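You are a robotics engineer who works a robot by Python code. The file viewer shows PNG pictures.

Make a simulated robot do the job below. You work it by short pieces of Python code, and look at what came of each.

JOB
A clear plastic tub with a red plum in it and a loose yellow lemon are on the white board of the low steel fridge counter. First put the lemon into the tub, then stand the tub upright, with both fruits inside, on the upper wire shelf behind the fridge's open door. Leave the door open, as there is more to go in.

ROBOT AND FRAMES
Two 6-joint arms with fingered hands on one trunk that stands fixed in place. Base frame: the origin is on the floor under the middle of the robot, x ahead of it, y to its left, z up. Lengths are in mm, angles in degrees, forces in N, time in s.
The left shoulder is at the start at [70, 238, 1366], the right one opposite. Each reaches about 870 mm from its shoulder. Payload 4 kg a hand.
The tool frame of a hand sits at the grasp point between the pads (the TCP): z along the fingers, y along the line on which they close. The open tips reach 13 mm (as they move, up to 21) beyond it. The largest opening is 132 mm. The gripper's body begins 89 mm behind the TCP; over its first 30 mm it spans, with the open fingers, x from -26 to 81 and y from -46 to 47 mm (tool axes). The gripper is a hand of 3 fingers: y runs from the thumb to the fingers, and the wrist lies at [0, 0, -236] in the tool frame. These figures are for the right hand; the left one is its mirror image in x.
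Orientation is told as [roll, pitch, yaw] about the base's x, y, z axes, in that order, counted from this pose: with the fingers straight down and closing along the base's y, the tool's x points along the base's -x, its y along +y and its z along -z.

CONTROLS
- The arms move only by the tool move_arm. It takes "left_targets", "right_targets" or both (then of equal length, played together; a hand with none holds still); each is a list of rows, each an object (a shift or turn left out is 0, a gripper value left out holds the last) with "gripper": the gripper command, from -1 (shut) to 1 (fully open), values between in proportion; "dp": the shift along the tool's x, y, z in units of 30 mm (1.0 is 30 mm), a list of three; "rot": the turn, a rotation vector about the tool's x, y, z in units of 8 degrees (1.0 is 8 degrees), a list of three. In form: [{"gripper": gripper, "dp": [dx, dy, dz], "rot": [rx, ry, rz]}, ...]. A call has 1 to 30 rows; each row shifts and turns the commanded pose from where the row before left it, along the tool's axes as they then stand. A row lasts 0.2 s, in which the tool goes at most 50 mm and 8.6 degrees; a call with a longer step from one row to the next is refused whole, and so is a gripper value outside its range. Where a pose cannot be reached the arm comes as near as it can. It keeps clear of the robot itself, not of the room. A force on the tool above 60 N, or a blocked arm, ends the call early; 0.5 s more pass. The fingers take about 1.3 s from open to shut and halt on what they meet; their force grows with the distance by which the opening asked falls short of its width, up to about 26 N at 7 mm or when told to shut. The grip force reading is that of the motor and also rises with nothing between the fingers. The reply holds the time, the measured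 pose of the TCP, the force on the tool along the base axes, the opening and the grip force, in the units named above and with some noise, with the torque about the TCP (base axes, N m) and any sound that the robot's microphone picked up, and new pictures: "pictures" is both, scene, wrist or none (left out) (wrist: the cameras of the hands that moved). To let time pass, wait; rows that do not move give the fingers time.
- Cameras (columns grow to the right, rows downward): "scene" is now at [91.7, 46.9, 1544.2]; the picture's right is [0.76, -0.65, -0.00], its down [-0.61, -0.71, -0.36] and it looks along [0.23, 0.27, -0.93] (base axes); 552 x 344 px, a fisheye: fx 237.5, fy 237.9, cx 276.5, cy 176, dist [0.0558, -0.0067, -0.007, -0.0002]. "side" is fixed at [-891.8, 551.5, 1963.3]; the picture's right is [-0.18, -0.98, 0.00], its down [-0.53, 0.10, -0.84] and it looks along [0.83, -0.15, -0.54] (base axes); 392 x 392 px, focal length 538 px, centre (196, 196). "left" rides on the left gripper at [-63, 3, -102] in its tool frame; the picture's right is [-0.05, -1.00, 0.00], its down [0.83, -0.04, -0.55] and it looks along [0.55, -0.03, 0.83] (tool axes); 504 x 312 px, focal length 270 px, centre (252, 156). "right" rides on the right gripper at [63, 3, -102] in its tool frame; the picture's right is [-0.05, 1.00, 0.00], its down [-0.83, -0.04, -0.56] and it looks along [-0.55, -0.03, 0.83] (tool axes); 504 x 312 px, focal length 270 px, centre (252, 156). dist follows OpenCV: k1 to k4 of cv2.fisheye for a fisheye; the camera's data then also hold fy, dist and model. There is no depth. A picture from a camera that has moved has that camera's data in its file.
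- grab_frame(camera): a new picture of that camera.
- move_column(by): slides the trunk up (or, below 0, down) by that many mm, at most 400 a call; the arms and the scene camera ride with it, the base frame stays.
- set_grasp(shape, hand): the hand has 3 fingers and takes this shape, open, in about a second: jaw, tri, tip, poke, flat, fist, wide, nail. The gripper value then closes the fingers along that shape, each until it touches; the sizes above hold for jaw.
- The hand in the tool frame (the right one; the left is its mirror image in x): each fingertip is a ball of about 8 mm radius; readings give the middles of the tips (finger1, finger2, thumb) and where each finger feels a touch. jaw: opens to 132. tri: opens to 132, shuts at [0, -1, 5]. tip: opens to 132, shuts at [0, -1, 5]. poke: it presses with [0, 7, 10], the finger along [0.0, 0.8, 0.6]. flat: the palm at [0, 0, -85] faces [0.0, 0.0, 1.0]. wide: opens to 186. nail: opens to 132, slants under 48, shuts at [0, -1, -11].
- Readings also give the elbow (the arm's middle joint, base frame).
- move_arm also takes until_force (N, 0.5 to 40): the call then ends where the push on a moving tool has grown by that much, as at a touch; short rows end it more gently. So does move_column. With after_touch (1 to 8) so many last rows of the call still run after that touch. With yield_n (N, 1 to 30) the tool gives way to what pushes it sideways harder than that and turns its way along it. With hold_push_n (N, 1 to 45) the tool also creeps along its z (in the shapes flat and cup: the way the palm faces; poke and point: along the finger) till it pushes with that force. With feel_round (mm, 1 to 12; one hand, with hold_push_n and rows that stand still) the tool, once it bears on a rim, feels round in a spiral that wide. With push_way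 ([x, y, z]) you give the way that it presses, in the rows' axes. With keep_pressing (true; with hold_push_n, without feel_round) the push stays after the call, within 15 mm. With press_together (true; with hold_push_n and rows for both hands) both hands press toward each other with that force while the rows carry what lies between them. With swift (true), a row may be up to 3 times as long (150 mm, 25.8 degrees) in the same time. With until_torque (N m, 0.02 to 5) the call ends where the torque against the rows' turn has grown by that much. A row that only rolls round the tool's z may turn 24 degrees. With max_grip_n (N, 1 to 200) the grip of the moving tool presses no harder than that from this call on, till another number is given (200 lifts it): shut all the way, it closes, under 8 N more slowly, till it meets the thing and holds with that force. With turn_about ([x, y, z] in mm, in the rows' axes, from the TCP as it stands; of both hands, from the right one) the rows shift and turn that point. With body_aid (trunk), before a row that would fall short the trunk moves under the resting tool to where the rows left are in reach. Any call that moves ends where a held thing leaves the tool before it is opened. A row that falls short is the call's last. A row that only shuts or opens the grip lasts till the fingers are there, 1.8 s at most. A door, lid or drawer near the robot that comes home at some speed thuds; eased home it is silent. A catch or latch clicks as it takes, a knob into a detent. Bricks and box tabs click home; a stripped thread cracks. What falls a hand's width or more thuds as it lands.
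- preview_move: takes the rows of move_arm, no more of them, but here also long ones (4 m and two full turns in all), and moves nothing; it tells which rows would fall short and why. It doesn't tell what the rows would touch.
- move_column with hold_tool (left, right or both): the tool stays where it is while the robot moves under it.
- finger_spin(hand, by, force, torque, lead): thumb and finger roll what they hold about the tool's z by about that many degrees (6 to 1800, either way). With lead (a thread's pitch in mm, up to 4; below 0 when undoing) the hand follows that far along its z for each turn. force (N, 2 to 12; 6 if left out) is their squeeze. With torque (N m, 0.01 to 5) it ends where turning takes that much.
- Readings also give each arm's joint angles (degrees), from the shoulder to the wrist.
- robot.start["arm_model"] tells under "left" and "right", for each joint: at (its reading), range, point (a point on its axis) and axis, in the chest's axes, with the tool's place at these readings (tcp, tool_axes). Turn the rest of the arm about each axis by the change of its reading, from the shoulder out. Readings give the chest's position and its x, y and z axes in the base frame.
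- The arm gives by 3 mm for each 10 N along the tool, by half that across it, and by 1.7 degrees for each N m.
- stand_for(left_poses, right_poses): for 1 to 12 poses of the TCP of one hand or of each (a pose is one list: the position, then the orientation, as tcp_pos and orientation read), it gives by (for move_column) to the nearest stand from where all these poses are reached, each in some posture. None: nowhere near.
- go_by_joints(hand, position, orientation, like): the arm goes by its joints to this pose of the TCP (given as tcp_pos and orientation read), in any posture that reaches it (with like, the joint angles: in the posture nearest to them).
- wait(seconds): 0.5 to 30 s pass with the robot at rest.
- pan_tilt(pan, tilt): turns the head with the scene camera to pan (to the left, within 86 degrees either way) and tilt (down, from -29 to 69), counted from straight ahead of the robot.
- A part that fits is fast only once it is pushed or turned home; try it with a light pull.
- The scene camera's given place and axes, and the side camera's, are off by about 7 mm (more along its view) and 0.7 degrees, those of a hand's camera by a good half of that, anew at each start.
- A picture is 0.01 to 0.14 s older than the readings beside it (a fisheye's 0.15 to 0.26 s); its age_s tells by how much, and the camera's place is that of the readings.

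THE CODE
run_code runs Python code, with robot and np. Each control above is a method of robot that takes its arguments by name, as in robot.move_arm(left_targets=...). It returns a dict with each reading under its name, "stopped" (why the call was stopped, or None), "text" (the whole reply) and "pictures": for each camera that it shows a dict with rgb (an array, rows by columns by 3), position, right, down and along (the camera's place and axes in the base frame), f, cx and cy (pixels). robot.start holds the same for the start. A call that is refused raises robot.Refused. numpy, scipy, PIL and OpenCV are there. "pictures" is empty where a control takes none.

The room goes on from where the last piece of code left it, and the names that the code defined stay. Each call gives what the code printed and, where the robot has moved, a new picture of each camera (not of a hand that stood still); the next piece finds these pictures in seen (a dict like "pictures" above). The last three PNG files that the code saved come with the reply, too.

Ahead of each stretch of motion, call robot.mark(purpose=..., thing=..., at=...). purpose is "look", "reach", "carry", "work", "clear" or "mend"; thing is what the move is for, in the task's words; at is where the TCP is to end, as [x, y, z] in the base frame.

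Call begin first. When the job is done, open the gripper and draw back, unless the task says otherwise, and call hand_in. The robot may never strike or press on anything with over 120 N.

Request:
begin()

```text
The code runs in /workdir/runs/start0.
time_s: 0.0
left_tcp_pos: [247.8, 375.6, 1398.3]
left_orientation: [-0.2, 0.0, -0.1]
left_contact_force: [0.1, -0.1, 0.7]
left_torque: [0.0, -0.01, 0.02]
left_grip_width: 131.9
left_finger_force: 0.1
left_shape: jaw
left_fingertips: [[-12.2, 74.2, 5.4], [11.8, 74.6, 5.0], [-0.1, -75.4, 3.9]]
left_joint angles: [39.9, 124.9, 0.0, 124.7, -40.9, 106.0, -61.0]
left_elbow: [-26.3, 501.9, 1527.8]
right_tcp_pos: [630.2, 10.9, 1318.1]
right_orientation: [0.0, 0.1, 0.1]
right_contact_force: [0.3, 0.2, 0.4]
right_torque: [-0.01, 0.0, -0.01]
right_grip_width: 132.0
right_finger_force: 0.1
right_shape: jaw
right_fingertips: [[12.0, 74.4, 5.1], [-11.7, 74.3, 5.1], [-0.5, -74.6, 3.9]]
right_joint angles: [100.1, -23.0, 0.0, 16.2, 4.4, -115.4, -65.5]
right_elbow: [353.5, -112.0, 1446.1]
trunk travel left (down, up): [-812.0, 128.0]
chest position: [2.0, 1.5, 1365.3]
chest axes: [[1.0, 0.0, -0.0022], [0.0, 1.0, -0.0015], [0.0022, 0.0015, 1.0]]
head pan, tilt: [49.3, 68.8]
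at 0 s; pictures: scene, right, left, side
```

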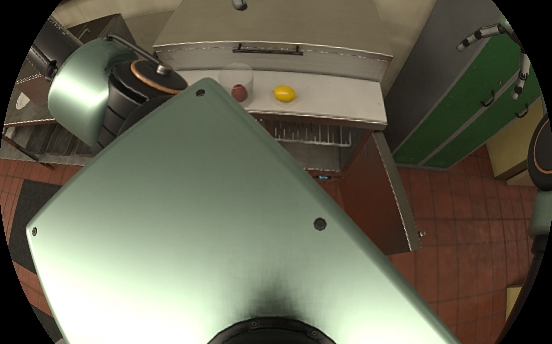

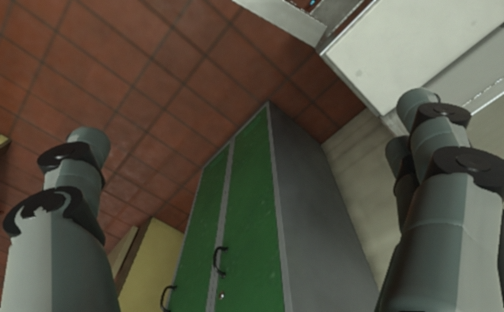

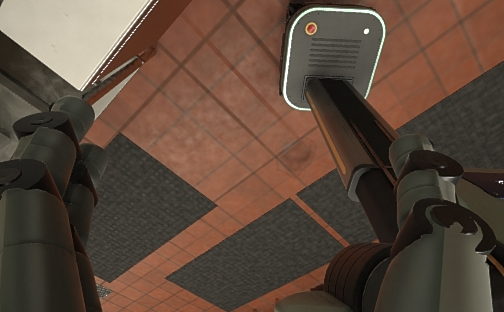

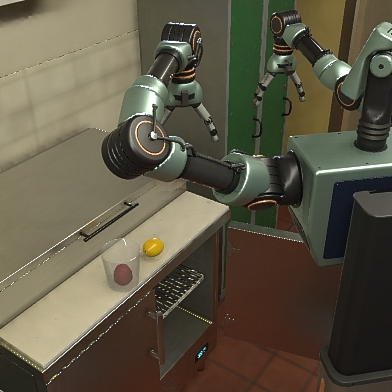

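```python
import json, cv2
from PIL import Image
s=robot.start
print(s.keys())
print(s['text'] if 'text' in s else '')
print(json.dumps(s['arm_model'],default=lambda x:np.asarray(x).tolist()))
for k,p in s['pictures'].items():
    print(k,{a:b for a,b in p.items() if a!='rgb'})
def save(p,name,sc=3,crop=None):
    im=p['rgb']
    if crop: im=im[crop[1]:crop[3],crop[0]:crop[2]]
    im=cv2.resize(np.ascontiguousarray(im),None,fx=sc,fy=sc,interpolation=cv2.INTER_CUBIC)
    Image.fromarray(im).save(name)
save(s['pictures']['scene'],'a.png',5,(180,30,450,270))
save(s['pictures']['side'],'b.png',4,(0,150,330,392))
```

```text
dict_keys(['stopped', 'text', 'time_s', 'left_tcp_pos', 'left_orientation', 'left_contact_force', 'left_torque', 'left_grip_width', 'left_finger_force', 'left_shape', 'left_fingertips', 'left_joint angles', 'left_elbow', 'right_tcp_pos', 'right_orientation', 'right_contact_force', 'right_torque', 'right_grip_width', 'right_finger_force', 'right_shape', 'right_fingertips', 'right_joint angles', 'right_elbow', 'trunk travel left (down, up)', 'chest position', 'chest axes', 'head pan, tilt', 'pictures', 'arm_model'])
time_s: 0.0
left_tcp_pos: [247.8, 375.6, 1398.3]
left_orientation: [-0.2, 0.0, -0.1]
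left_contact_force: [0.1, -0.1, 0.7]
left_torque: [0.0, -0.01, 0.02]
left_grip_width: 131.9
left_finger_force: 0.1
left_shape: jaw
left_fingertips: [[-12.2, 74.2, 5.4], [11.8, 74.6, 5.0], [-0.1, -75.4, 3.9]]
left_joint angles: [39.9, 124.9, 0.0, 124.7, -40.9, 106.0, -61.0]
left_elbow: [-26.3, 501.9, 1527.8]
right_tcp_pos: [630.2, 10.9, 1318.1]
right_orientation: [0.0, 0.1, 0.1]
right_contact_force: [0.3, 0.2, 0.4]
right_torque: [-0.01, 0.0, -0.01]
right_grip_width: 132.0
right_finger_force: 0.1
right_shape: jaw
right_fingertips: [[12.0, 74.4, 5.1], [-11.7, 74.3, 5.1], [-0.5, -74.6, 3.9]]
right_joint angles: [100.1, -23.0, 0.0, 16.2, 4.4, -115.4, -65.5]
right_elbow: [353.5, -112.0, 1446.1]
trunk travel left (down, up): [-812.0, 128.0]
chest position: [2.0, 1.5, 1365.3]
chest axes: [[1.0, 0.0, -0.0022], [0.0, 1.0, -0.0015], [0.0022, 0.0015, 1.0]]
head pan, tilt: [49.3, 68.8]
{"left": {"at": [39.94, 124.88, 0.0, 124.7, -40.92, 105.98, -60.99], "range": [[-66.0, 170.0], [-23.0, 147.0], [0.0, 0.0], [2.0, 144.0], [-164.0, 164.0], [-115.0, 115.0], [-172.0, 172.0]], "point": [[67.1, 165.8, 0.8], [67.1, 235.6, 0.9], [31.7, 314.4, 43.1], [-28.0, 498.3, 160.9], [60.6, 471.3, 210.8], [240.5, 371.0, 270.8], [240.8, 371.0, 215.8]], "axis": [[0.0, -1.0, -0.0015], [0.7653, -0.001, 0.6437], [0.0, 0.0, 0.0], [0.5281, 0.5728, -0.627], [-0.8387, 0.4675, -0.2794], [0.4862, 0.8739, 0.0026], [-0.005, -0.0002, 1.0]], "slides": [false, false, false, false, false, false, false], "tcp": [241.7, 371.1, 34.4], "tool_axes": [[-1.0, 0.0015, -0.005], [0.0015, 1.0, 0.0002], [0.005, 0.0002, -1.0]]}, "right": {"at": [100.11, -22.99, 0.0, 16.22, 4.37, -115.42, -65.45], "range": [[-66.0, 170.0], [-23.0, 147.0], [0.0, 0.0], [2.0, 144.0], [-164.0, 164.0], [-115.0, 115.0], [-172.0, 172.0]], "point": [[67.1, -169.9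, 0.3], [67.1, -239.7, 0.2], [154.2, -202.2, 16.0], [352.1, -114.7, 82.3], [447.6, -73.6, 99.0], [623.6, 6.7, 191.8], [623.7, 6.8, 136.8]], "axis": [[0.0, -1.0, -0.0015], [0.1776, 0.0015, -0.9841], [0.0, 0.0, 0.0], [0.3843, -0.9207, 0.068], [0.8203, 0.3743, 0.4324], [0.4155, -0.9096, -0.0007], [0.0029, 0.0022, -1.0]], "slides": [false, false, false, false, false, false, false], "tcp": [624.3, 7.2, -44.6], "tool_axes": [[-1.0, 0.0, -0.0029], [0.0, 1.0, 0.0022], [0.0029, 0.0022, -1.0]]}}
scene {'position': array([  91.7,   46.9, 1544.2]), 'right': array([ 7.580e-01, -6.522e-01, -6.000e-04]), 'down': array([-0.6087, -0.7071, -0.36  ]), 'along': array([ 0.2343,  0.2733, -0.933 ]), 'f': 237.5, 'cx': 276.5, 'cy': 176.0, 'fy': 237.9, 'dist': array([ 0.0558, -0.0067, -0.007 , -0.0002]), 'model': 'fisheye', 'age_s': 0.165}
right {'position': array([ 567.5,   13.8, 1418.9]), 'right': array([ 5.240e-02,  9.986e-01, -9.000e-04]), 'down': array([ 0.8311, -0.0432,  0.5545]), 'along': array([ 0.5536, -0.0299, -0.8323]), 'f': 270.0, 'cx': 252.0, 'cy': 156.0, 'age_s': 0.134}
left {'position': array([ 311.4,  378.8, 1499.6]), 'right': array([ 0.0526, -0.9986,  0.0021]), 'down': array([-0.8305, -0.0425,  0.5552]), 'along': array([-0.5544, -0.0309, -0.8317]), 'f': 270.0, 'cx': 252.0, 'cy': 156.0, 'age_s': 0.121}
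side {'position': array([-891.8,  551.5, 1963.3]), 'right': array([-0.1785, -0.9839,  0.    ]), 'down': array([-0.5297,  0.0961, -0.8427]), 'along': array([ 0.8292, -0.1504, -0.5383]), 'f': 538.5, 'cx': 196.0, 'cy': 196.0, 'age_s': 0.126}
at 0 s; pictures: a.png, b.png
```

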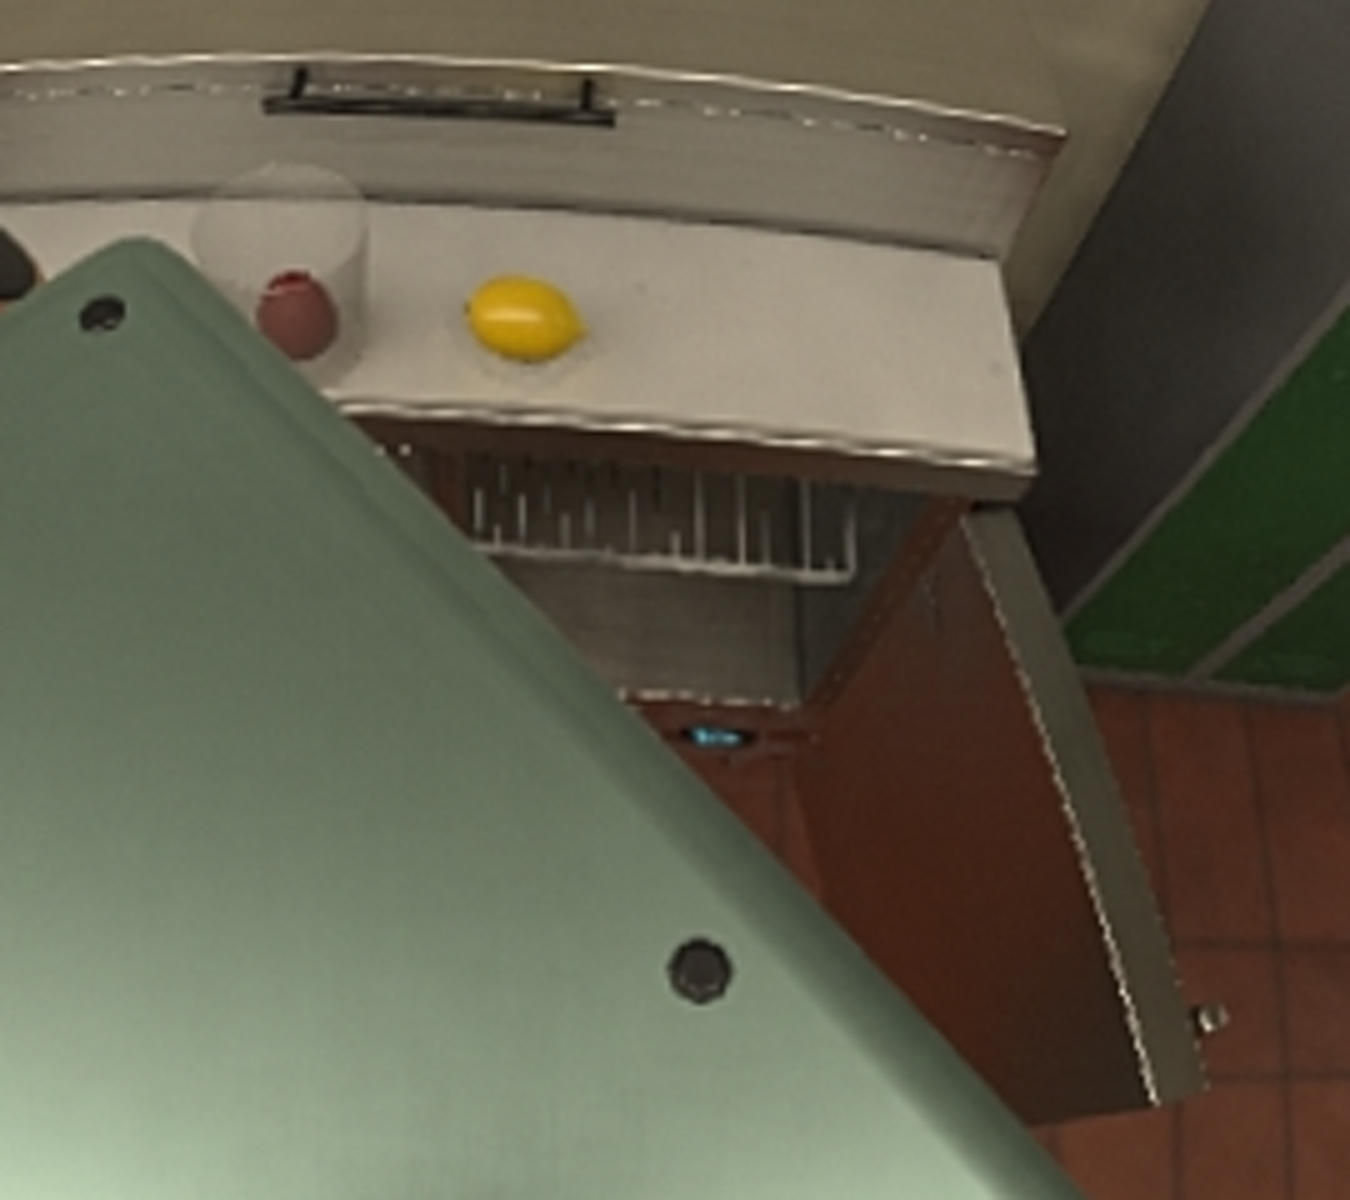

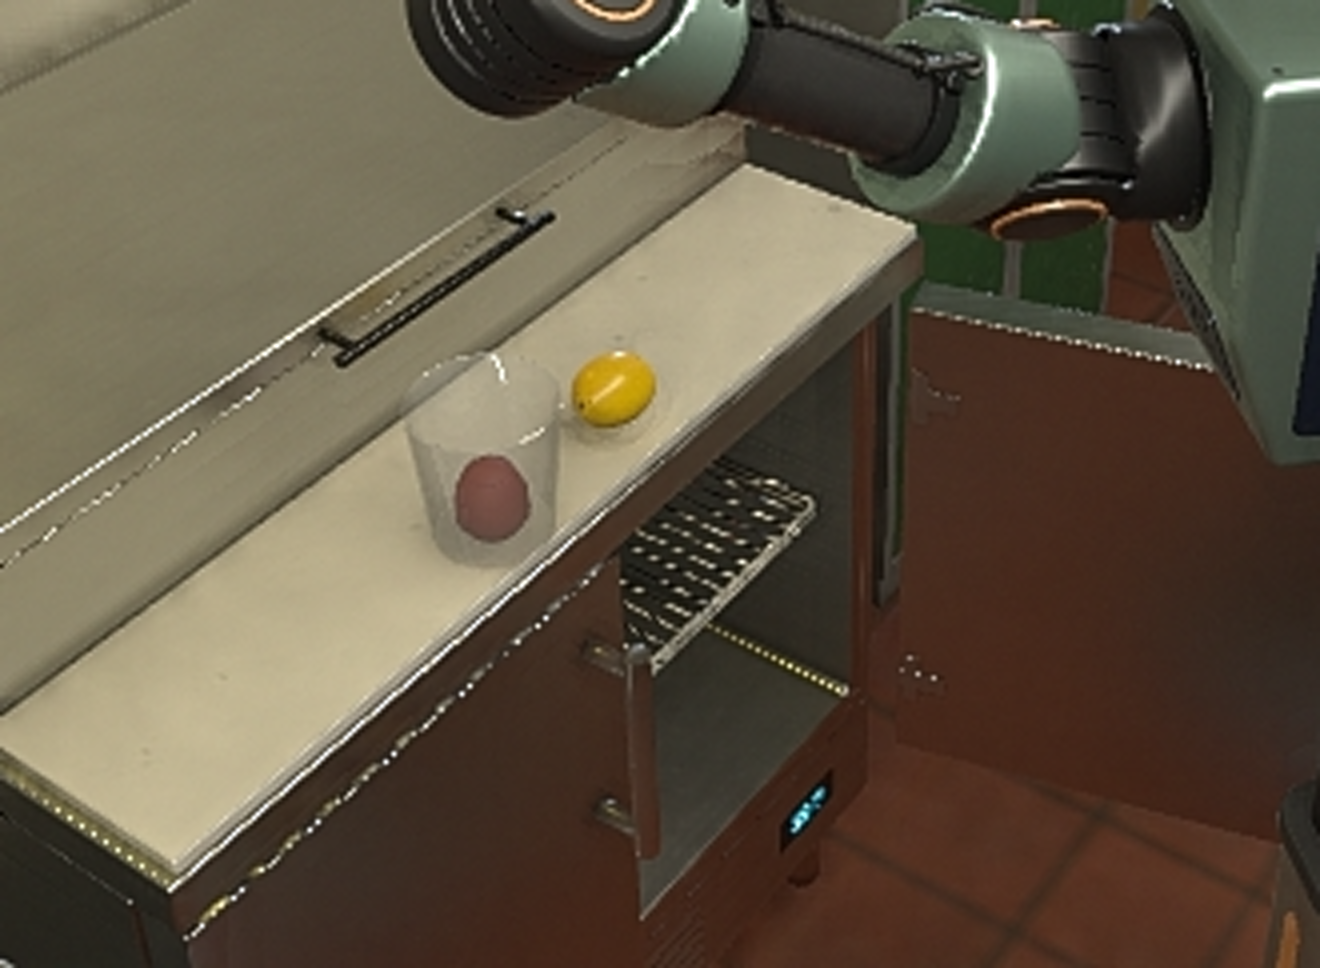

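```python
from scipy.spatial.transform import Rotation as Rot
def ray(p,u,v):
    x=(u-p['cx'])/p['f']; y=(v-p['cy'])/p.get('fy',p['f'])
    if p.get('model')=='fisheye':
        td=np.hypot(x,y); k=p['dist']; t=td
        for i in range(20):
            f=t*(1+k[0]*t**2+k[1]*t**4+k[2]*t**6+k[3]*t**8)-td
            d=1+3*k[0]*t**2+5*k[1]*t**4+7*k[2]*t**6+9*k[3]*t**8
            t-=f/d
        c=np.array([np.sin(t)*x/max(td,1e-9),np.sin(t)*y/max(td,1e-9),np.cos(t)])
    else:
        c=np.array([x,y,1.]); c/=np.linalg.norm(c)
    d=c[0]*np.array(p['right'])+c[1]*np.array(p['down'])+c[2]*np.array(p['along'])
    return np.array(p['position'],float),d/np.linalg.norm(d)
def proj(p,X):
    X=np.atleast_2d(np.array(X,float))-p['position']
    c=np.stack([X@p['right'],X@p['down'],X@p['along']],1)
    if p.get('model')=='fisheye':
        r=np.hypot(c[:,0],c[:,1]); t=np.arctan2(r,c[:,2]); k=p['dist']
        td=t*(1+k[0]*t**2+k[1]*t**4+k[2]*t**6+k[3]*t**8)
        return np.stack([p['cx']+p['f']*td*c[:,0]/r,p['cy']+p['fy']*td*c[:,1]/r],1)
    return np.stack([p['cx']+p['f']*c[:,0]/c[:,2],p['cy']+p['f']*c[:,1]/c[:,2]],1)
def tri(rays):
    A=np.zeros((3,3));b=np.zeros(3)
    for o,d in rays:
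        M=np.eye(3)-np.outer(d,d);A+=M;b+=M@o
    X=np.linalg.solve(A,b)
    return X,[round(float(np.linalg.norm(np.cross(X-o,d))),1) for o,d in rays]
def onz(r,z):
    o,d=r; return o+d*(z-o[2])/d[2]
np.set_printoptions(precision=1,suppress=True)
S0=s['pictures']['scene'];D0=s['pictures']['side'];L0=s['pictures']['left'];R0=s['pictures']['right']
a=lambda u,v:ray(S0,180+(u+.5)/5-.5,30+(v+.5)/5-.5)
b=lambda u,v:ray(D0,(u+.5)/4-.5,150+(v+.5)/4-.5)
pts={'lemon':((525,318),(614,388)),'plum':((298,316),(492,498)),'rimc':((281,228),(482,400)),
'board back right':((997,260),(746,165)),'board front right':((1034,466),(916,230)),
'shelf front right':((850,579),(815,503)),'floor front right':((803,706),(848,692)),'display':((717,737),(808,810)),
'handleL':((265,106),(338,361)),'handleR':((613,119),(553,215)),'door top inner hinge':((964,517),(914,311))}
for k,(p,q) in pts.items(): print(k,*tri([a(*p),b(*q)]))
def avg(cam,n=8):
    fr=[robot.grab_frame(camera=cam) for i in range(n)]
    fr=[f['pictures'][cam] for f in fr]
    p=dict(fr[-1]); p['rgb']=np.mean([f['rgb'].astype(float) for f in fr],0).round().astype(np.uint8); return p
```

```text
lemon [470.2 445.  906.7] [3.0, 3.0]
plum [352.4 549.4 908.7] [3.2, 3.2]
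rimc [352.9 548.6 998.4] [1.1, 1.1]
board back right [831.8 279.1 876.1] [3.8, 3.8]
board front right [699.6 141.4 867.9] [0.2, 0.2]
shelf front right [725.8 228.9 532.9] [1.0, 1.0]
floor front right [713.2 195.7 276.5] [3.4, 3.4]
display [647.4 250.8 178.4] [3.1, 3.1]
handleL [ 411.3  650.1 1004.6] [1.9, 1.9]
handleR [ 574.4  477.9 1008.1] [2.9, 2.9]
door top inner hinge [660.2 154.  810.2] [4.5, 4.5]
at 0 s; pictures: none, as the robot has not moved
```

```python
S0=avg('scene',12);D0=avg('side',12)
def sv(p,name,sc,crop,gam=1.0,grid=0):
    im=p['rgb'][crop[1]:crop[3],crop[0]:crop[2]].astype(float)/255
    im=(np.clip(im,0,1)**gam*255).astype(np.uint8)
    im=cv2.resize(np.ascontiguousarray(im),None,fx=sc,fy=sc,interpolation=cv2.INTER_CUBIC)
    if grid:
        for u in range((crop[0]//grid+1)*grid,crop[2],grid):
            x=int((u-crop[0]+.5)*sc); cv2.line(im,(x,0),(x,8),(0,255,255),1); cv2.putText(im,str(u),(x-12,20),0,0.4,(0,255,255),1)
        for v in range((crop[1]//grid+1)*grid,crop[3],grid):
            y=int((v-crop[1]+.5)*sc); cv2.line(im,(0,y),(8,y),(0,255,255),1); cv2.putText(im,str(v),(10,y+4),0,0.4,(0,255,255),1)
    Image.fromarray(im).save(name); return im
sv(S0,'a.png',12,(205,50,315,125),1,10)
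sv(D0,'b.png',12,(90,225,180,305),1,10)
sv(D0,'c.png',7,(130,200,330,392),0.6,10);
```

```text
at 0 s; pictures: a.png, b.png, c.png
```

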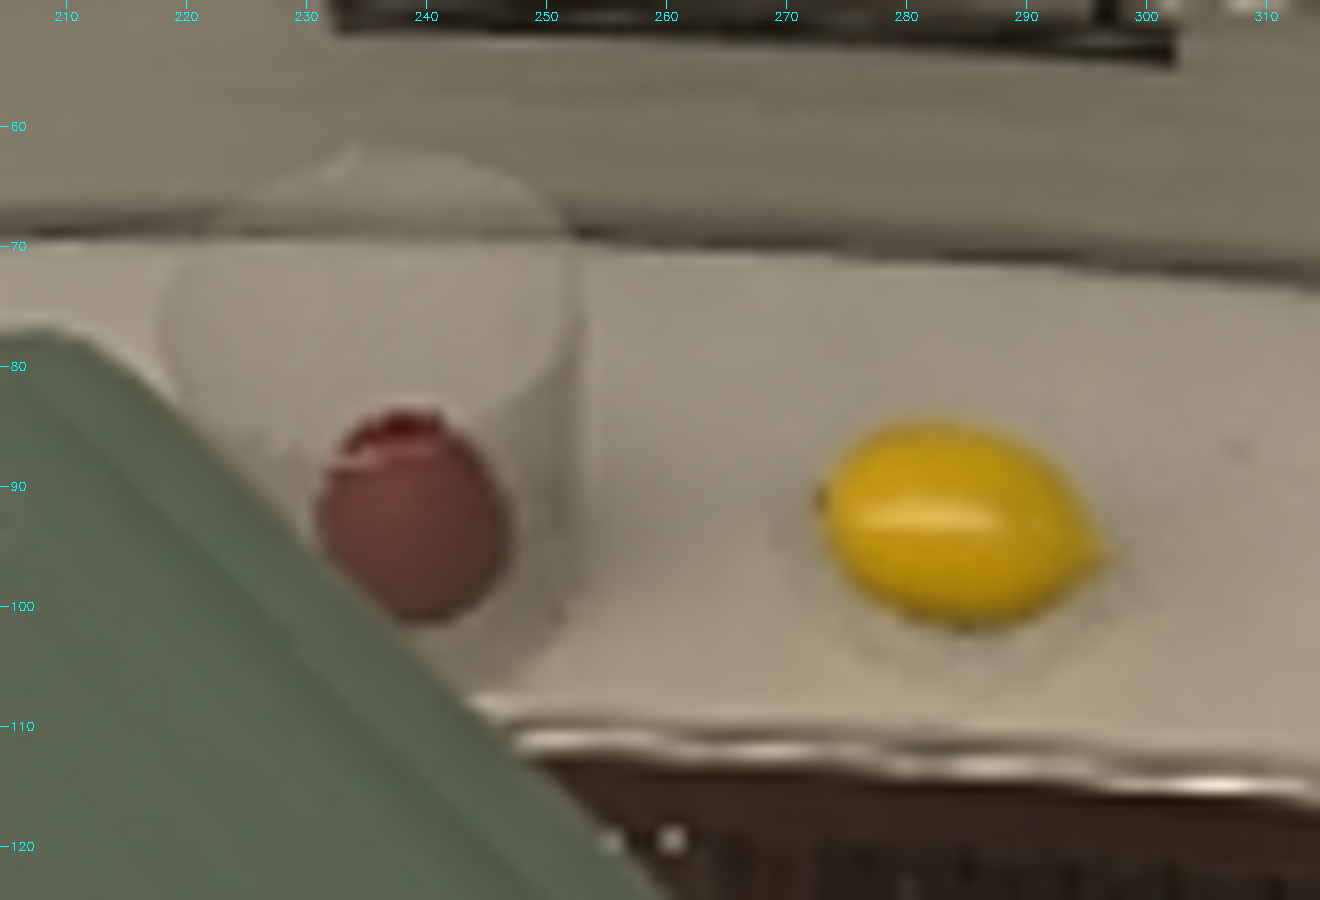

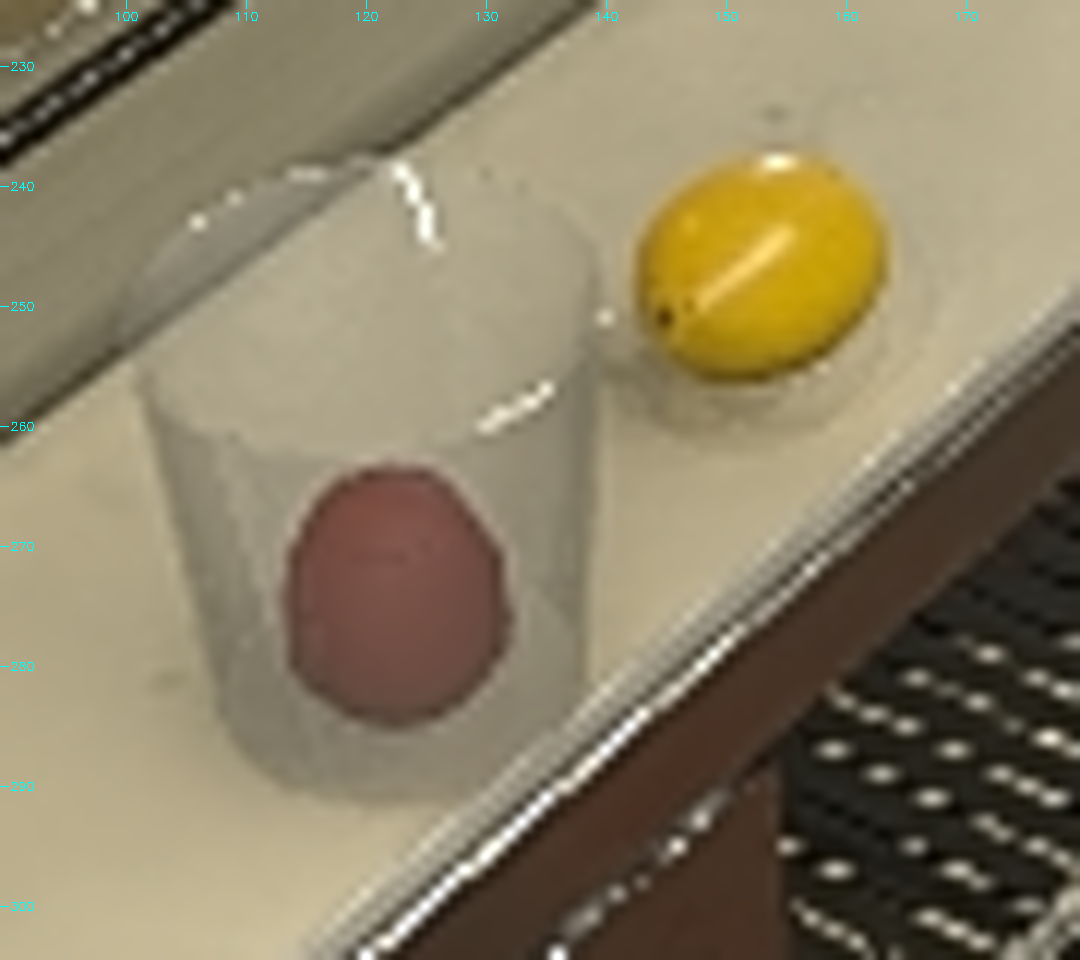

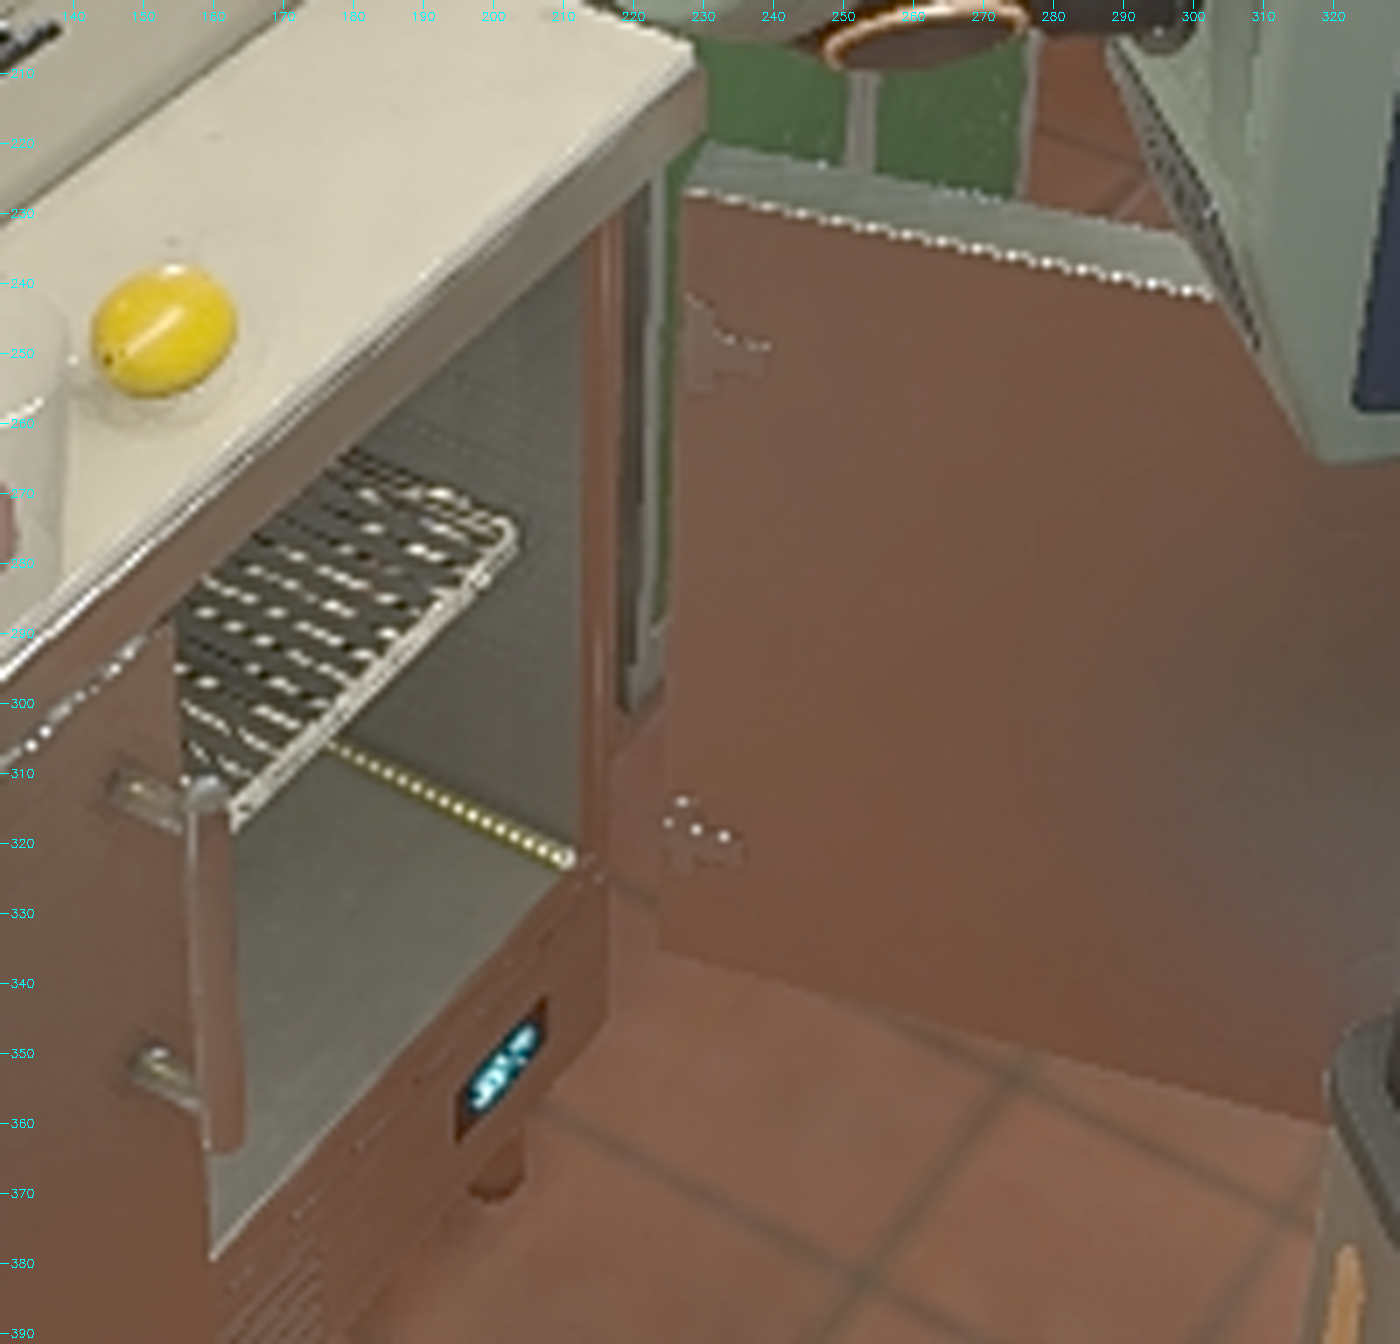

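```python
from scipy.optimize import least_squares
A=lambda u,v:ray(S0,205+(u+.5)/12-.5,50+(v+.5)/12-.5)
B=lambda u,v:ray(D0,90+(u+.5)/12-.5,225+(v+.5)/12-.5)
C=lambda u,v:ray(D0,130+(u+.5)/7-.5,200+(v+.5)/7-.5)
rimA=[A(*q) for q in [(160,320),(185,260),(250,200),(400,152),(500,175),(570,240),(578,290),(540,370),(340,465),(200,420)]]
rimB=[B(*q) for q in [(118,330),(197,220),(310,174),(400,158),(540,200),(597,280),(550,390),(485,428),(370,460),(220,432),(145,380)]]
def res(x):
    return [np.hypot(*(onz(r,x[2])[:2]-x[:2]))-x[3] for r in rimA+rimB]
f=least_squares(res,[352,548,998,57]);print('rim',f.x,np.round(f.fun,1))
botB=[B(*q) for q in [(218,710),(260,770),(330,797),(410,805),(585,680)]]
for z in (870,875,880,885):
    print(z,[round(np.hypot(*(onz(r,z)[:2]-f.x[:2])),1) for r in botB+[A(570,600),A(520,680)]])
print('lemon stem',tri([A(820,500),B(665,317)]))
print('lemon c',tri([A(955,527),B(762,267)]))
print('plum c',tri([A(412,518),B(396,597)]))
print('spot',tri([A(1238,449),B(773,113)]))
print('lemon tip',onz(A(1108,555),906))
for z in (875,):
    print('front edge scene',[onz(a(*q),z) for q in [(350,400),(700,425),(1030,462)]])
    print('back edge scene',[onz(a(*q),z) for q in [(10,208),(500,207),(997,260)]])
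    print('front side',[onz(b(*q),z) for q in [(172,866),(560,530),(916,230)]])
    print('back side',[onz(b(*q),z) for q in [(2,714),(400,420),(746,165)]])
```

```text
rim [351.3 550.7 998.7  57.1] [-1.4 -0.3  1.6  5.7  3.7  1.4 -0.5 -3.3 -1.7 -2.4 -0.5 -3.8 -3.7  0.1
 -0.4  0.6  2.9  2.5  3.  -1.6 -2. ]
870 [np.float64(44.3), np.float64(38.7), np.float64(35.2), np.float64(36.7), np.float64(47.6), np.float64(43.4), np.float64(39.9)]
875 [np.float64(43.6), np.float64(41.4), np.float64(40.1), np.float64(42.2), np.float64(47.6), np.float64(43.8), np.float64(43.1)]
880 [np.float64(43.7), np.float64(44.6), np.float64(45.1), np.float64(47.7), np.float64(48.2), np.float64(44.7), np.float64(46.4)]
885 [np.float64(44.5), np.float64(48.3), np.float64(50.2), np.float64(53.2), np.float64(49.5), np.float64(45.9), np.float64(49.8)]
lemon stem (array([441.2, 473.1, 915.2]), [2.4, 2.4])
lemon c (array([468.2, 445.2, 907.2]), [2.6, 2.6])
plum c (array([351.4, 549.8, 909.3]), [3.5, 3.5])
spot (array([573.4, 431.3, 879.2]), [2.5, 2.5])
lemon tip [498.  412.2 906. ]
front edge scene [array([350.2, 491.7, 875. ]), array([521.1, 318. , 875. ]), array([693.2, 144.4, 875. ])]
back edge scene [array([264.8, 851.4, 875. ]), array([554.5, 567. , 875. ]), array([838.2, 282. , 875. ])]
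front side [array([ 72.3, 768.2, 875. ]), array([342.2, 499.7, 875. ]), array([689.5, 144.1, 875. ])]
back side [array([224.4, 889. , 875. ]), array([496.1, 613.9, 875. ]), array([827., 278., 875.])]
at 0 s; pictures: none, as the robot has not moved
```

```python
ang=np.radians(-45.3)
uu=np.array([np.cos(ang),np.sin(ang),0]); nn=np.array([-np.sin(ang),np.cos(ang),0]); zz=np.array([0,0,1.])
F=np.stack([uu,nn,zz],1)
toF=lambda X:np.array(X)@F
toB=lambda X:F@np.array(X,float)
R0m=np.diag([-1.,1,-1])
def o2R(o): return Rot.from_euler('xyz',o,degrees=True).as_matrix()@R0m
def R2o(R): return Rot.from_matrix(R@R0m.T).as_euler('xyz',degrees=True)
M=s['arm_model']['left']
at=np.array(M['at']);Pj=np.array(M['point'],float);Aj=np.array(M['axis'],float);rng=np.array(M['range'],float)
ch0=np.array(s['chest position']);chA=np.array(s['chest axes'])
print(chA.T@np.array(M['tcp'])+ch0, s['left_tcp_pos'])
def fk(q,dz=0,pts=False):
    R=np.eye(3);t=np.zeros(3);P=[]
    for i in range(7):
        P.append(R@Pj[i]+t)
        if i==2: continue
        Ri=Rot.from_rotvec(Aj[i]/np.linalg.norm(Aj[i])*np.radians(q[i]-at[i])).as_matrix()
        t=R@(Pj[i]-Ri@Pj[i])+t;R=R@Ri
    p=R@np.array(M['tcp'])+t;Rt=R@np.array(M['tool_axes']).T
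    off=ch0+[0,0,dz]
    if pts: return np.array([chA.T@x+off for x in P+[p]])
    return chA.T@p+off,chA.T@Rt
idx=[0,1,3,4,5,6]
def ik(p,R,q0,dz=0):
    def r(x):
        q=np.zeros(7);q[idx]=x
        pp,RR=fk(q,dz)
        return np.r_[pp-p,200*Rot.from_matrix(RR@R.T).as_rotvec()]
    x0=np.clip(np.array(q0,float)[idx],rng[idx,0]+.01,rng[idx,1]-.01)
    f=least_squares(r,x0,bounds=(rng[idx,0],rng[idx,1]),max_nfev=60,xtol=1e-5,ftol=1e-6)
    q=np.zeros(7);q[idx]=f.x
    return q,np.linalg.norm(f.fun)
def allik(p,R,dz=0):
    out=[]
    for j2 in (30,125):
        for j5,j6 in ((0,90),(0,-90),(140,90),(-140,90),(140,-90),(-140,-90)):
            for j7 in (-90,90):
                q,e=ik(p,R,[30,j2,0,90,j5,j6,j7],dz)
                if e<1 and not any(np.abs(q-o).max()<3 for o in out): out.append(q)
    return out
lem=np.array([468.5,445,907]);tub=np.array([351.3,550.5,999])
for dz in (0,125):
  for nm,p,o in [('lemon',lem,[0,0,-47]),('overtub',[351,550,1050],[0,0,0]),('intub',[351,550,977],[0,0,0])]:
    print(dz,nm,allik(np.array(p,float),o2R(o),dz))
for k,q in {'door end in':(1157,1103),'door end out':(1207,1088),'door hinge in':(964,517),'door hinge out':(1015,510)}.items(): print(k,toF(onz(a(*q),810)))
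print('locker',toF(onz(a(1065,668),0)),toF(onz(a(1345,695),0)))
```

```text
[ 243.8  372.7 1398.6] [247.8, 375.6, 1398.3]
0 lemon [array([  12.2,   34.6,    0. ,   87.1, -145.7,   99.8, -138.7]), array([ 12.2,  34.6,   0. ,  87.1,  34.3, -99.8,  41.4])]
0 overtub []
0 intub []
125 lemon [array([  14. ,   25.6,    0. ,   65. , -154.9,   81.4, -147.7]), array([ 14.1,  25.6,   0. ,  65. ,  25.1, -81.4,  32.4])]
125 overtub [array([-30.8,  84.3,   0. ,  96.5, -99.5,  60.1, -82.5]), array([-30.7,  84.2,   0. ,  96.5,  80.4, -60.2,  97.5]), array([-41.1,  95.7,   0. ,  96.5, -90. ,  48.6, -81.3])]
125 intub [array([ -14.7,   57.8,    0. ,   86.5, -121.4,   73.5,  -93.1]), array([-14.7,  57.8,   0. ,  86.5,  58.6, -73.5,  86.9])]
door end in [472.7 154.1 810. ]
door end out [513.5 163.6 810. ]
door hinge in [355.8 583.  810. ]
door hinge out [399.8 595.  810. ]
locker [858.9 867.2   0. ] [1405.7  872.1   -0. ]
at 0 s; pictures: none, as the robot has not moved
```

```python
def side(yaw,pitch):
    y=np.radians(yaw);p=np.radians(pitch)
    z=np.array([np.cos(y)*np.cos(p),np.sin(y)*np.cos(p),-np.sin(p)]); yy=np.array([-np.sin(y),np.cos(y),0])
    return np.stack([np.cross(yy,z),yy,z],1)
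from scipy.spatial.transform import Slerp
def trace(way,q,n=4,show=True):
    for (n0,p0,Ra,d0),(n1,p1,Rb,d1) in zip(way[:-1],way[1:]):
        sl=Slerp([0,1],Rot.from_matrix([Ra,Rb]))
        for t in np.linspace(0,1,n+1)[1:]:
            dz=d0+(d1-d0)*t
            q,e=ik(np.array(p0)*(1-t)+np.array(p1)*t,sl(t).as_matrix(),q,dz)
            if show and (t==1 or e>1):
                P=fk(q,dz,True);print(n1,round(t,2),q,'err %.1f'%e,'elbowF',toF(P[3]),'wristF',toF(P[5]))
    return q
tF=toF(tub);print(tF,toF(lem))
way=[('pre',lem+[0,0,130],side(-47,90),125),('lemon',lem,side(-47,90),125),('up',lem+[-10,10,135],side(-30,93),125),
('over',[351,550,1045],side(10,100),125),('in',[351,550,977],side(10,98),125),('out',[351,550,1040],side(10,98),125),
('mid',toB([-144,540,1050]),side(30,55),125),('preside',toB([-144,530,975]),side(40,20),125),('grasp',toB([-144,640,950]),side(40,20),125),
('back',toB([-60,490,975]),side(35,20),125),('front',toB([140,490,640]),side(30,20),-275),('shelf',toB([150,790,605]),side(30,20),-275)]
for q in allik(way[0][1],way[0][2],125):
    print('start',q);trace(way,q)
```

```text
[-144.2  636.9  999. ] [ 13.2 646.  907. ]
start [  12.3   35.     0.    87.8 -145.3  100.4 -138.3]
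lemon 1.0 [  14.    25.6    0.    65.  -154.9   81.4 -147.7] err 0.0 elbowF [-148.6  383.9 1217.5] wristF [  13.2  645.9 1143.4]
up 1.0 [  12.6   35.7    0.    87.7 -146.2  103.3 -121.7] err 0.0 elbowF [-192.2  408.6 1243.1] wristF [  11.   649.1 1278.1]
over 1.0 [  -6.3   61.1    0.    87.3 -117.3   92.3  -82.5] err 0.0 elbowF [-310.3  422.5 1333.5] wristF [-120.6  670.1 1277.8]
in 1.0 [  -4.3   51.3    0.    79.4 -127.4   87.1  -88.5] err 0.0 elbowF [-287.3  402.4 1288.6] wristF [-125.3  663.4 1211.1]
out 1.0 [  -9.1   62.7    0.    88.5 -115.9   88.2  -81.4] err 0.0 elbowF [-317.9  420.8 1340.8] wristF [-125.3  663.4 1274.1]
mid 0.25 [ -38.9   90.     0.   101.8 -102.5   52.4  -58.2] err 9.5 elbowF [-331.4  457.9 1471.9] wristF [-133.8  607.3 1274.3]
mid 0.5 [ -44.2   90.     0.   112.  -125.7   50.1  -30. ] err 35.3 elbowF [-332.7  456.6 1469.8] wristF [-115.   547.7 1258.4]
mid 0.75 [ -55.9   90.     0.   123.9 -162.8   54.9    8.2] err 42.9 elbowF [-336.1  453.2 1465.8] wristF [-118.9  457.8 1235.2]
mid 1.0 [ -54.9   87.9    0.   128.8 -164.    62.7   13.8] err 52.2 elbowF [-342.1  446.8 1459.6] wristF [-107.7  435.7 1246.8]
preside 0.25 [ -53.7   84.6    0.   127.1 -164.    61.9   12.4] err 69.2 elbowF [-351.3  435.8 1448.8] wristF [-112.4  441.7 1240.8]
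preside 0.5 [ -51.5   79.5    0.   124.8 -164.    60.9    8.9] err 95.9 elbowF [-363.1  418.2 1430.8] wristF [-117.9  448.5 1232.5]
preside 0.75 [ -48.9   73.5    0.   121.9 -164.    59.2    4.4] err 126.2 elbowF [-372.8  397.4 1408.4] wristF [-124.3  456.  1220.8]
preside 1.0 [ -46.3   67.3    0.   117.8 -164.    55.9   -0.9] err 157.5 elbowF [-378.4  375.3 1383.8] wristF [-133.1  464.6 1204.2]
grasp 0.25 [ -42.6   62.3    0.   110.3 -164.    47.3   -9.7] err 150.4 elbowF [-377.1  359.4 1360.6] wristF [-149.4  487.3 1181.2]
grasp 0.5 [ -38.9   56.6    0.   100.1 -164.    33.5  -19.9] err 142.0 elbowF [-371.7  342.2 1334.8] wristF [-177.   507.8 1147.7]
grasp 1.0 [ -32.4   27.8    0.    86.5  -75.7  -36.7 -146.9] err 0.0 elbowF [-315.3  231.1 1235.2] wristF [-162.1  418.6 1030.8]
back 1.0 [ -44.3    4.7    0.   103.9  -95.1  -34.3 -155. ] err 0.0 elbowF [-280.8   91.2 1241.3] wristF [ -97.3  271.  1055.9]
front 0.5 [ -37.2   -9.2    0.   107.1  -95.3  -27.8 -172. ] err 3.9 elbowF [-201.5   60.9 1020.6] wristF [ -8.  270.9 883.4]
front 0.75 [ -33.1  -16.3    0.   105.3 -103.2  -25.4 -172. ] err 11.6 elbowF [-156.7   51.   916.6] wristF [ 36.3 267.8 789.7]
front 1.0 [ -28.8  -22.9    0.   102.8 -110.6  -23.8 -172. ] err 17.2 elbowF [-113.1   45.8  817.4] wristF [ 82.  265.5 698.9]
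shelf 0.25 [ -17.9   -9.9    0.    93.8  -98.6  -28.1 -172. ] err 27.3 elbowF [-129.   128.5  781. ] wristF [ 82.1 339.8 675.3]
shelf 0.5 [  -7.6   -0.5    0.    83.7  -89.3  -28.7 -172. ] err 28.4 elbowF [-126.7  205.   769. ] wristF [ 84.1 417.2 664.4]
shelf 0.75 [   3.4    6.2    0.    71.2  -82.8  -26.6 -172. ] err 23.4 elbowF [-110.3  274.8  774.3] wristF [ 88.  495.1 662.3]
shelf 1.0 [  16.2   10.9    0.    54.8  -79.1  -22.2 -172. ] err 12.0 elbowF [-81.3 341.5 796.8] wristF [ 93.  573.3 669.2]
start [  12.3   35.     0.    87.8   34.7 -100.5   41.7]
lemon 1.0 [ 14.1  25.6   0.   65.   25.1 -81.4  32.4] err 0.0 elbowF [-148.6  383.9 1217.6] wristF [  13.3  646.  1143.4]
up 1.0 [  12.6   35.7    0.    87.7   33.8 -103.3   58.3] err 0.0 elbowF [-192.2  408.6 1243.1] wristF [  11.1  649.2 1278.1]
over 1.0 [ -6.2  61.1   0.   87.3  62.7 -92.4  97.5] err 0.0 elbowF [-310.3  422.5 1333.5] wristF [-120.6  670.1 1277.8]
in 1.0 [ -4.3  51.3   0.   79.4  52.6 -87.1  91.5] err 0.0 elbowF [-287.3  402.4 1288.6] wristF [-125.2  663.4 1211.1]
out 1.0 [ -9.1  62.7   0.   88.5  64.1 -88.2  98.6] err 0.0 elbowF [-317.9  420.9 1340.8] wristF [-125.2  663.4 1274.1]
mid 0.25 [-38.9  90.    0.  101.8  77.6 -52.4 121.9] err 9.5 elbowF [-331.3  458.  1472. ] wristF [-133.8  607.3 1274.3]
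mid 0.5 [-44.1  90.    0.  112.   54.3 -50.2 150.1] err 35.3 elbowF [-332.7  456.6 1469.8] wristF [-115.   547.7 1258.4]
mid 0.75 [-48.2  80.5   0.  122.8  23.7 -58.9 172. ] err 45.5 elbowF [-358.3  424.5 1433.2] wristF [-111.8  469.3 1239.3]
mid 1.0 [-50.5  58.6   0.  129.7  -4.7 -67.5 172. ] err 47.8 elbowF [-391.7  330.2 1361.3] wristF [-115.8  392.6 1218.4]
preside 0.25 [-52.   46.8   0.  126.7 -20.3 -61.2 172. ] err 35.4 elbowF [-394.6  270.3 1331.8] wristF [-129.6  367.7 1188. ]
preside 0.5 [-50.7  35.2   0.  122.2 -33.8 -55.1 172. ] err 31.0 elbowF [-380.4  215.2 1301.5] wristF [-132.4  348.9 1156.6]
preside 0.75 [-47.7  25.4   0.  117.3 -45.  -51.3 172. ] err 40.3 elbowF [-354.   174.8 1273.5] wristF [-123.2  336.  1128.1]
preside 1.0 [-44.5  18.7   0.  113.1 -53.1 -50.1 172. ] err 60.6 elbowF [-327.7  152.5 1253.1] wristF [-109.4  329.2 1106.6]
grasp 0.25 [-40.8  22.1   0.  109.5 -49.7 -50.  172. ] err 60.9 elbowF [-326.3  178.8 1246.4] wristF [-109.4  356.9 1099.3]
grasp 0.5 [-37.2  25.1   0.  105.5 -46.4 -49.  172. ] err 60.9 elbowF [-323.4  203.7 1241.5] wristF [-110.6  385.3 1092.7]
grasp 0.75 [-33.6  27.8   0.  101.1 -43.1 -47.2 172. ] err 60.4 elbowF [-319.1  227.2 1238. ] wristF [-113.1  414.4 1086.7]
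grasp 1.0 [-30.   30.1   0.   96.4 -40.  -44.5 172. ] err 59.3 elbowF [-313.6  249.1 1235.7] wristF [-117.2  443.9 1081.3]
back 0.25 [-33.8  25.    0.  102.2 -46.  -45.3 172. ] err 54.1 elbowF [-312.4  214.  1232.6] wristF [-104.2  402.1 1085.6]
back 0.5 [-37.4  19.1   0.  106.8 -52.1 -44.1 172. ] err 48.1 elbowF [-307.5  175.9 1232.1] wristF [ -94.2  362.3 1090.1]
back 0.75 [-40.9  12.5   0.  110.4 -58.7 -41.1 172. ] err 42.2 elbowF [-297.4  135.1 1234.5] wristF [ -85.3  324.4 1094.6]
back 1.0 [-44.2   5.    0.  113.1 -65.7 -36.6 172. ] err 37.7 elbowF [-281.3   92.4 1240.9] wristF [ -76.1  287.9 1099.3]
front 0.25 [-41.1  -1.9   0.  112.4 -72.7 -32.  172. ] err 22.6 elbowF [-244.7   75.  1129.5] wristF [ -43.4  282.8 1000.3]
front 0.5 [-37.3  -9.3   0.  110.9 -80.5 -28.  172. ] err 10.6 elbowF [-201.4   60.2 1020.9] wristF [ -4.7 278.4 902.1]
front 0.75 [-33.2 -16.7   0.  108.7 -88.5 -25.  172. ] err 1.7 elbowF [-155.    49.6  917.2] wristF [ 38.5 274.9 806.8]
front 1.0 [-28.7 -23.    0.  107.  -90.  -23.  166.1] err 2.2 elbowF [-112.2   45.7  817.5] wristF [ 81.4 276.7 719.7]
shelf 1.0 [ 15.1  11.5   0.   59.5 -62.4 -23.4 171.2] err 0.0 elbowF [-87.5 339.3 795.1] wristF [ 93.7 575.1 685.9]
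at 0 s; pictures: none, as the robot has not moved
```

```python
for yaw in (15,30,45):
  for pit in (12,22,32):
    R=side(yaw,pit);zh=R[:,2].copy();zh[2]=0;zh/=np.linalg.norm(zh)
    g=np.array([351,550,950.])
    row=[]
    for p,dz in ((g-zh*110+[0,0,30],125),(g,125),(toB([120,500,650]),-275),(toB([150,780,605]),-275)):
        q,e=ik(p,R,[-20,20,0,90,100,35,20],dz); row.append(str(np.round(q[idx]).astype(int))+('!' if e>1 else ''))
    print(yaw,pit,*row)
q0=at.copy()
for qe in ([12.3,35,0,87.8,-145.3,100.4,-138.3],[12.3,35,0,87.8,34.7,-100.5,41.7]):
    print(qe)
    for t in np.linspace(0,1,7):
        q=q0+(np.array(qe)-q0)*t;p,R=fk(q,125);print('  ',p,np.round(R[:,2]*100),toF(p))
```

```text
15 12 [-53  35  83  52  47  85] [-33  34  70  42  37  92] [-33  -7 109  73  13  14] [11 16 56 48 11 61]
15 22 [-60  43  93  69  38  74] [-38  40  80  60  24  79] [-33  -8 116 137  18 -51] [ 10  18  65 159  11 -49]
15 32 [-66  53 101  92  34  60] [-42  46  88  94  15  51] [-31  -7 122 157  34 -70] [ 12  16  68 164  23 -56]!
30 12 [-50  25  92  71  45  60] [-32  28  77  70  37  64] [-30 -19 105  68  25  12] [14 10 55 84 25 23]
30 22 [-55  31 102  92  39  45] [-36  33  87  96  29  43] [-30 -21 112 106  25 -28] [ 13  11  63 126  25 -17]
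30 32 [-59  40 109 116  38  30] [-39  40  94 129  27  18] [-28 -21 118 131  36 -54] [ 15  13  68 153  34 -42]
45 12 [-43  13  96  83  49  40] [-28  22  80  89  44  43] [-23 -23  97  65  40  14]! [23  4 44 86 41 22]
45 22 [-47  18 106 105  46  24] [-32  26  89 113  41  25] [-24 -23 106  92  36 -12]! [ 20   5  55 112  40  -3]
45 32 [-49  24 113 127  48  10] [-34  33  96 138  42   9] [-23 -23 113 118  44 -37]! [ 21   7  61 135  45 -23]
[12.3, 35, 0, 87.8, -145.3, 100.4, -138.3]
   [ 243.8  372.7 1523.6] [   0.   -0. -100.] [ -93.4  435.4 1523.6]
   [ 322.5  416.2 1496.6] [ 13.  -2. -99.] [ -69.   521.9 1496.6]
   [ 395.4  453.1 1447. ] [ 21.  -5. -98.] [ -44.   599.8 1447. ]
   [ 453.8  480.6 1371.4] [ 25.  -6. -97.] [ -22.4  660.7 1371.4]
   [ 489.4  492.7 1271.4] [ 22.  -5. -97.] [  -6.   694.4 1271.4]
   [ 495.3  482.5 1155.4] [ 14.  -3. -99.] [   5.4  691.4 1155.4]
   [ 468.9  445.3 1037.5] [   0.    0. -100.] [  13.3  646.5 1037.5]
[12.3, 35, 0, 87.8, 34.7, -100.5, 41.7]
   [ 243.8  372.7 1523.6] [   0.   -0. -100.] [ -93.4  435.4 1523.6]
   [ 368.2  261.1 1574.7] [ 32. -68. -66.] [  73.4  445.3 1574.7]
   [ 478.4  269.5 1692.1] [ 56. -82.   6.] [ 145.   529.6 1692.1]
   [ 590.5  418.3 1709.9] [ 83. -32.  47.] [ 118.1  713.9 1709.9]
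   [ 660.8  572.7 1531.2] [95. 29. 13.] [  57.7  872.5 1531.2]
   [ 621.2  584.5 1242.7] [ 67.  40. -62.] [  21.5  852.7 1242.7]
   [ 468.5  445.3 1037.4] [  -0.    0. -100.] [  13.   646.2 1037.4]
at 0 s; pictures: none, as the robot has not moved
```

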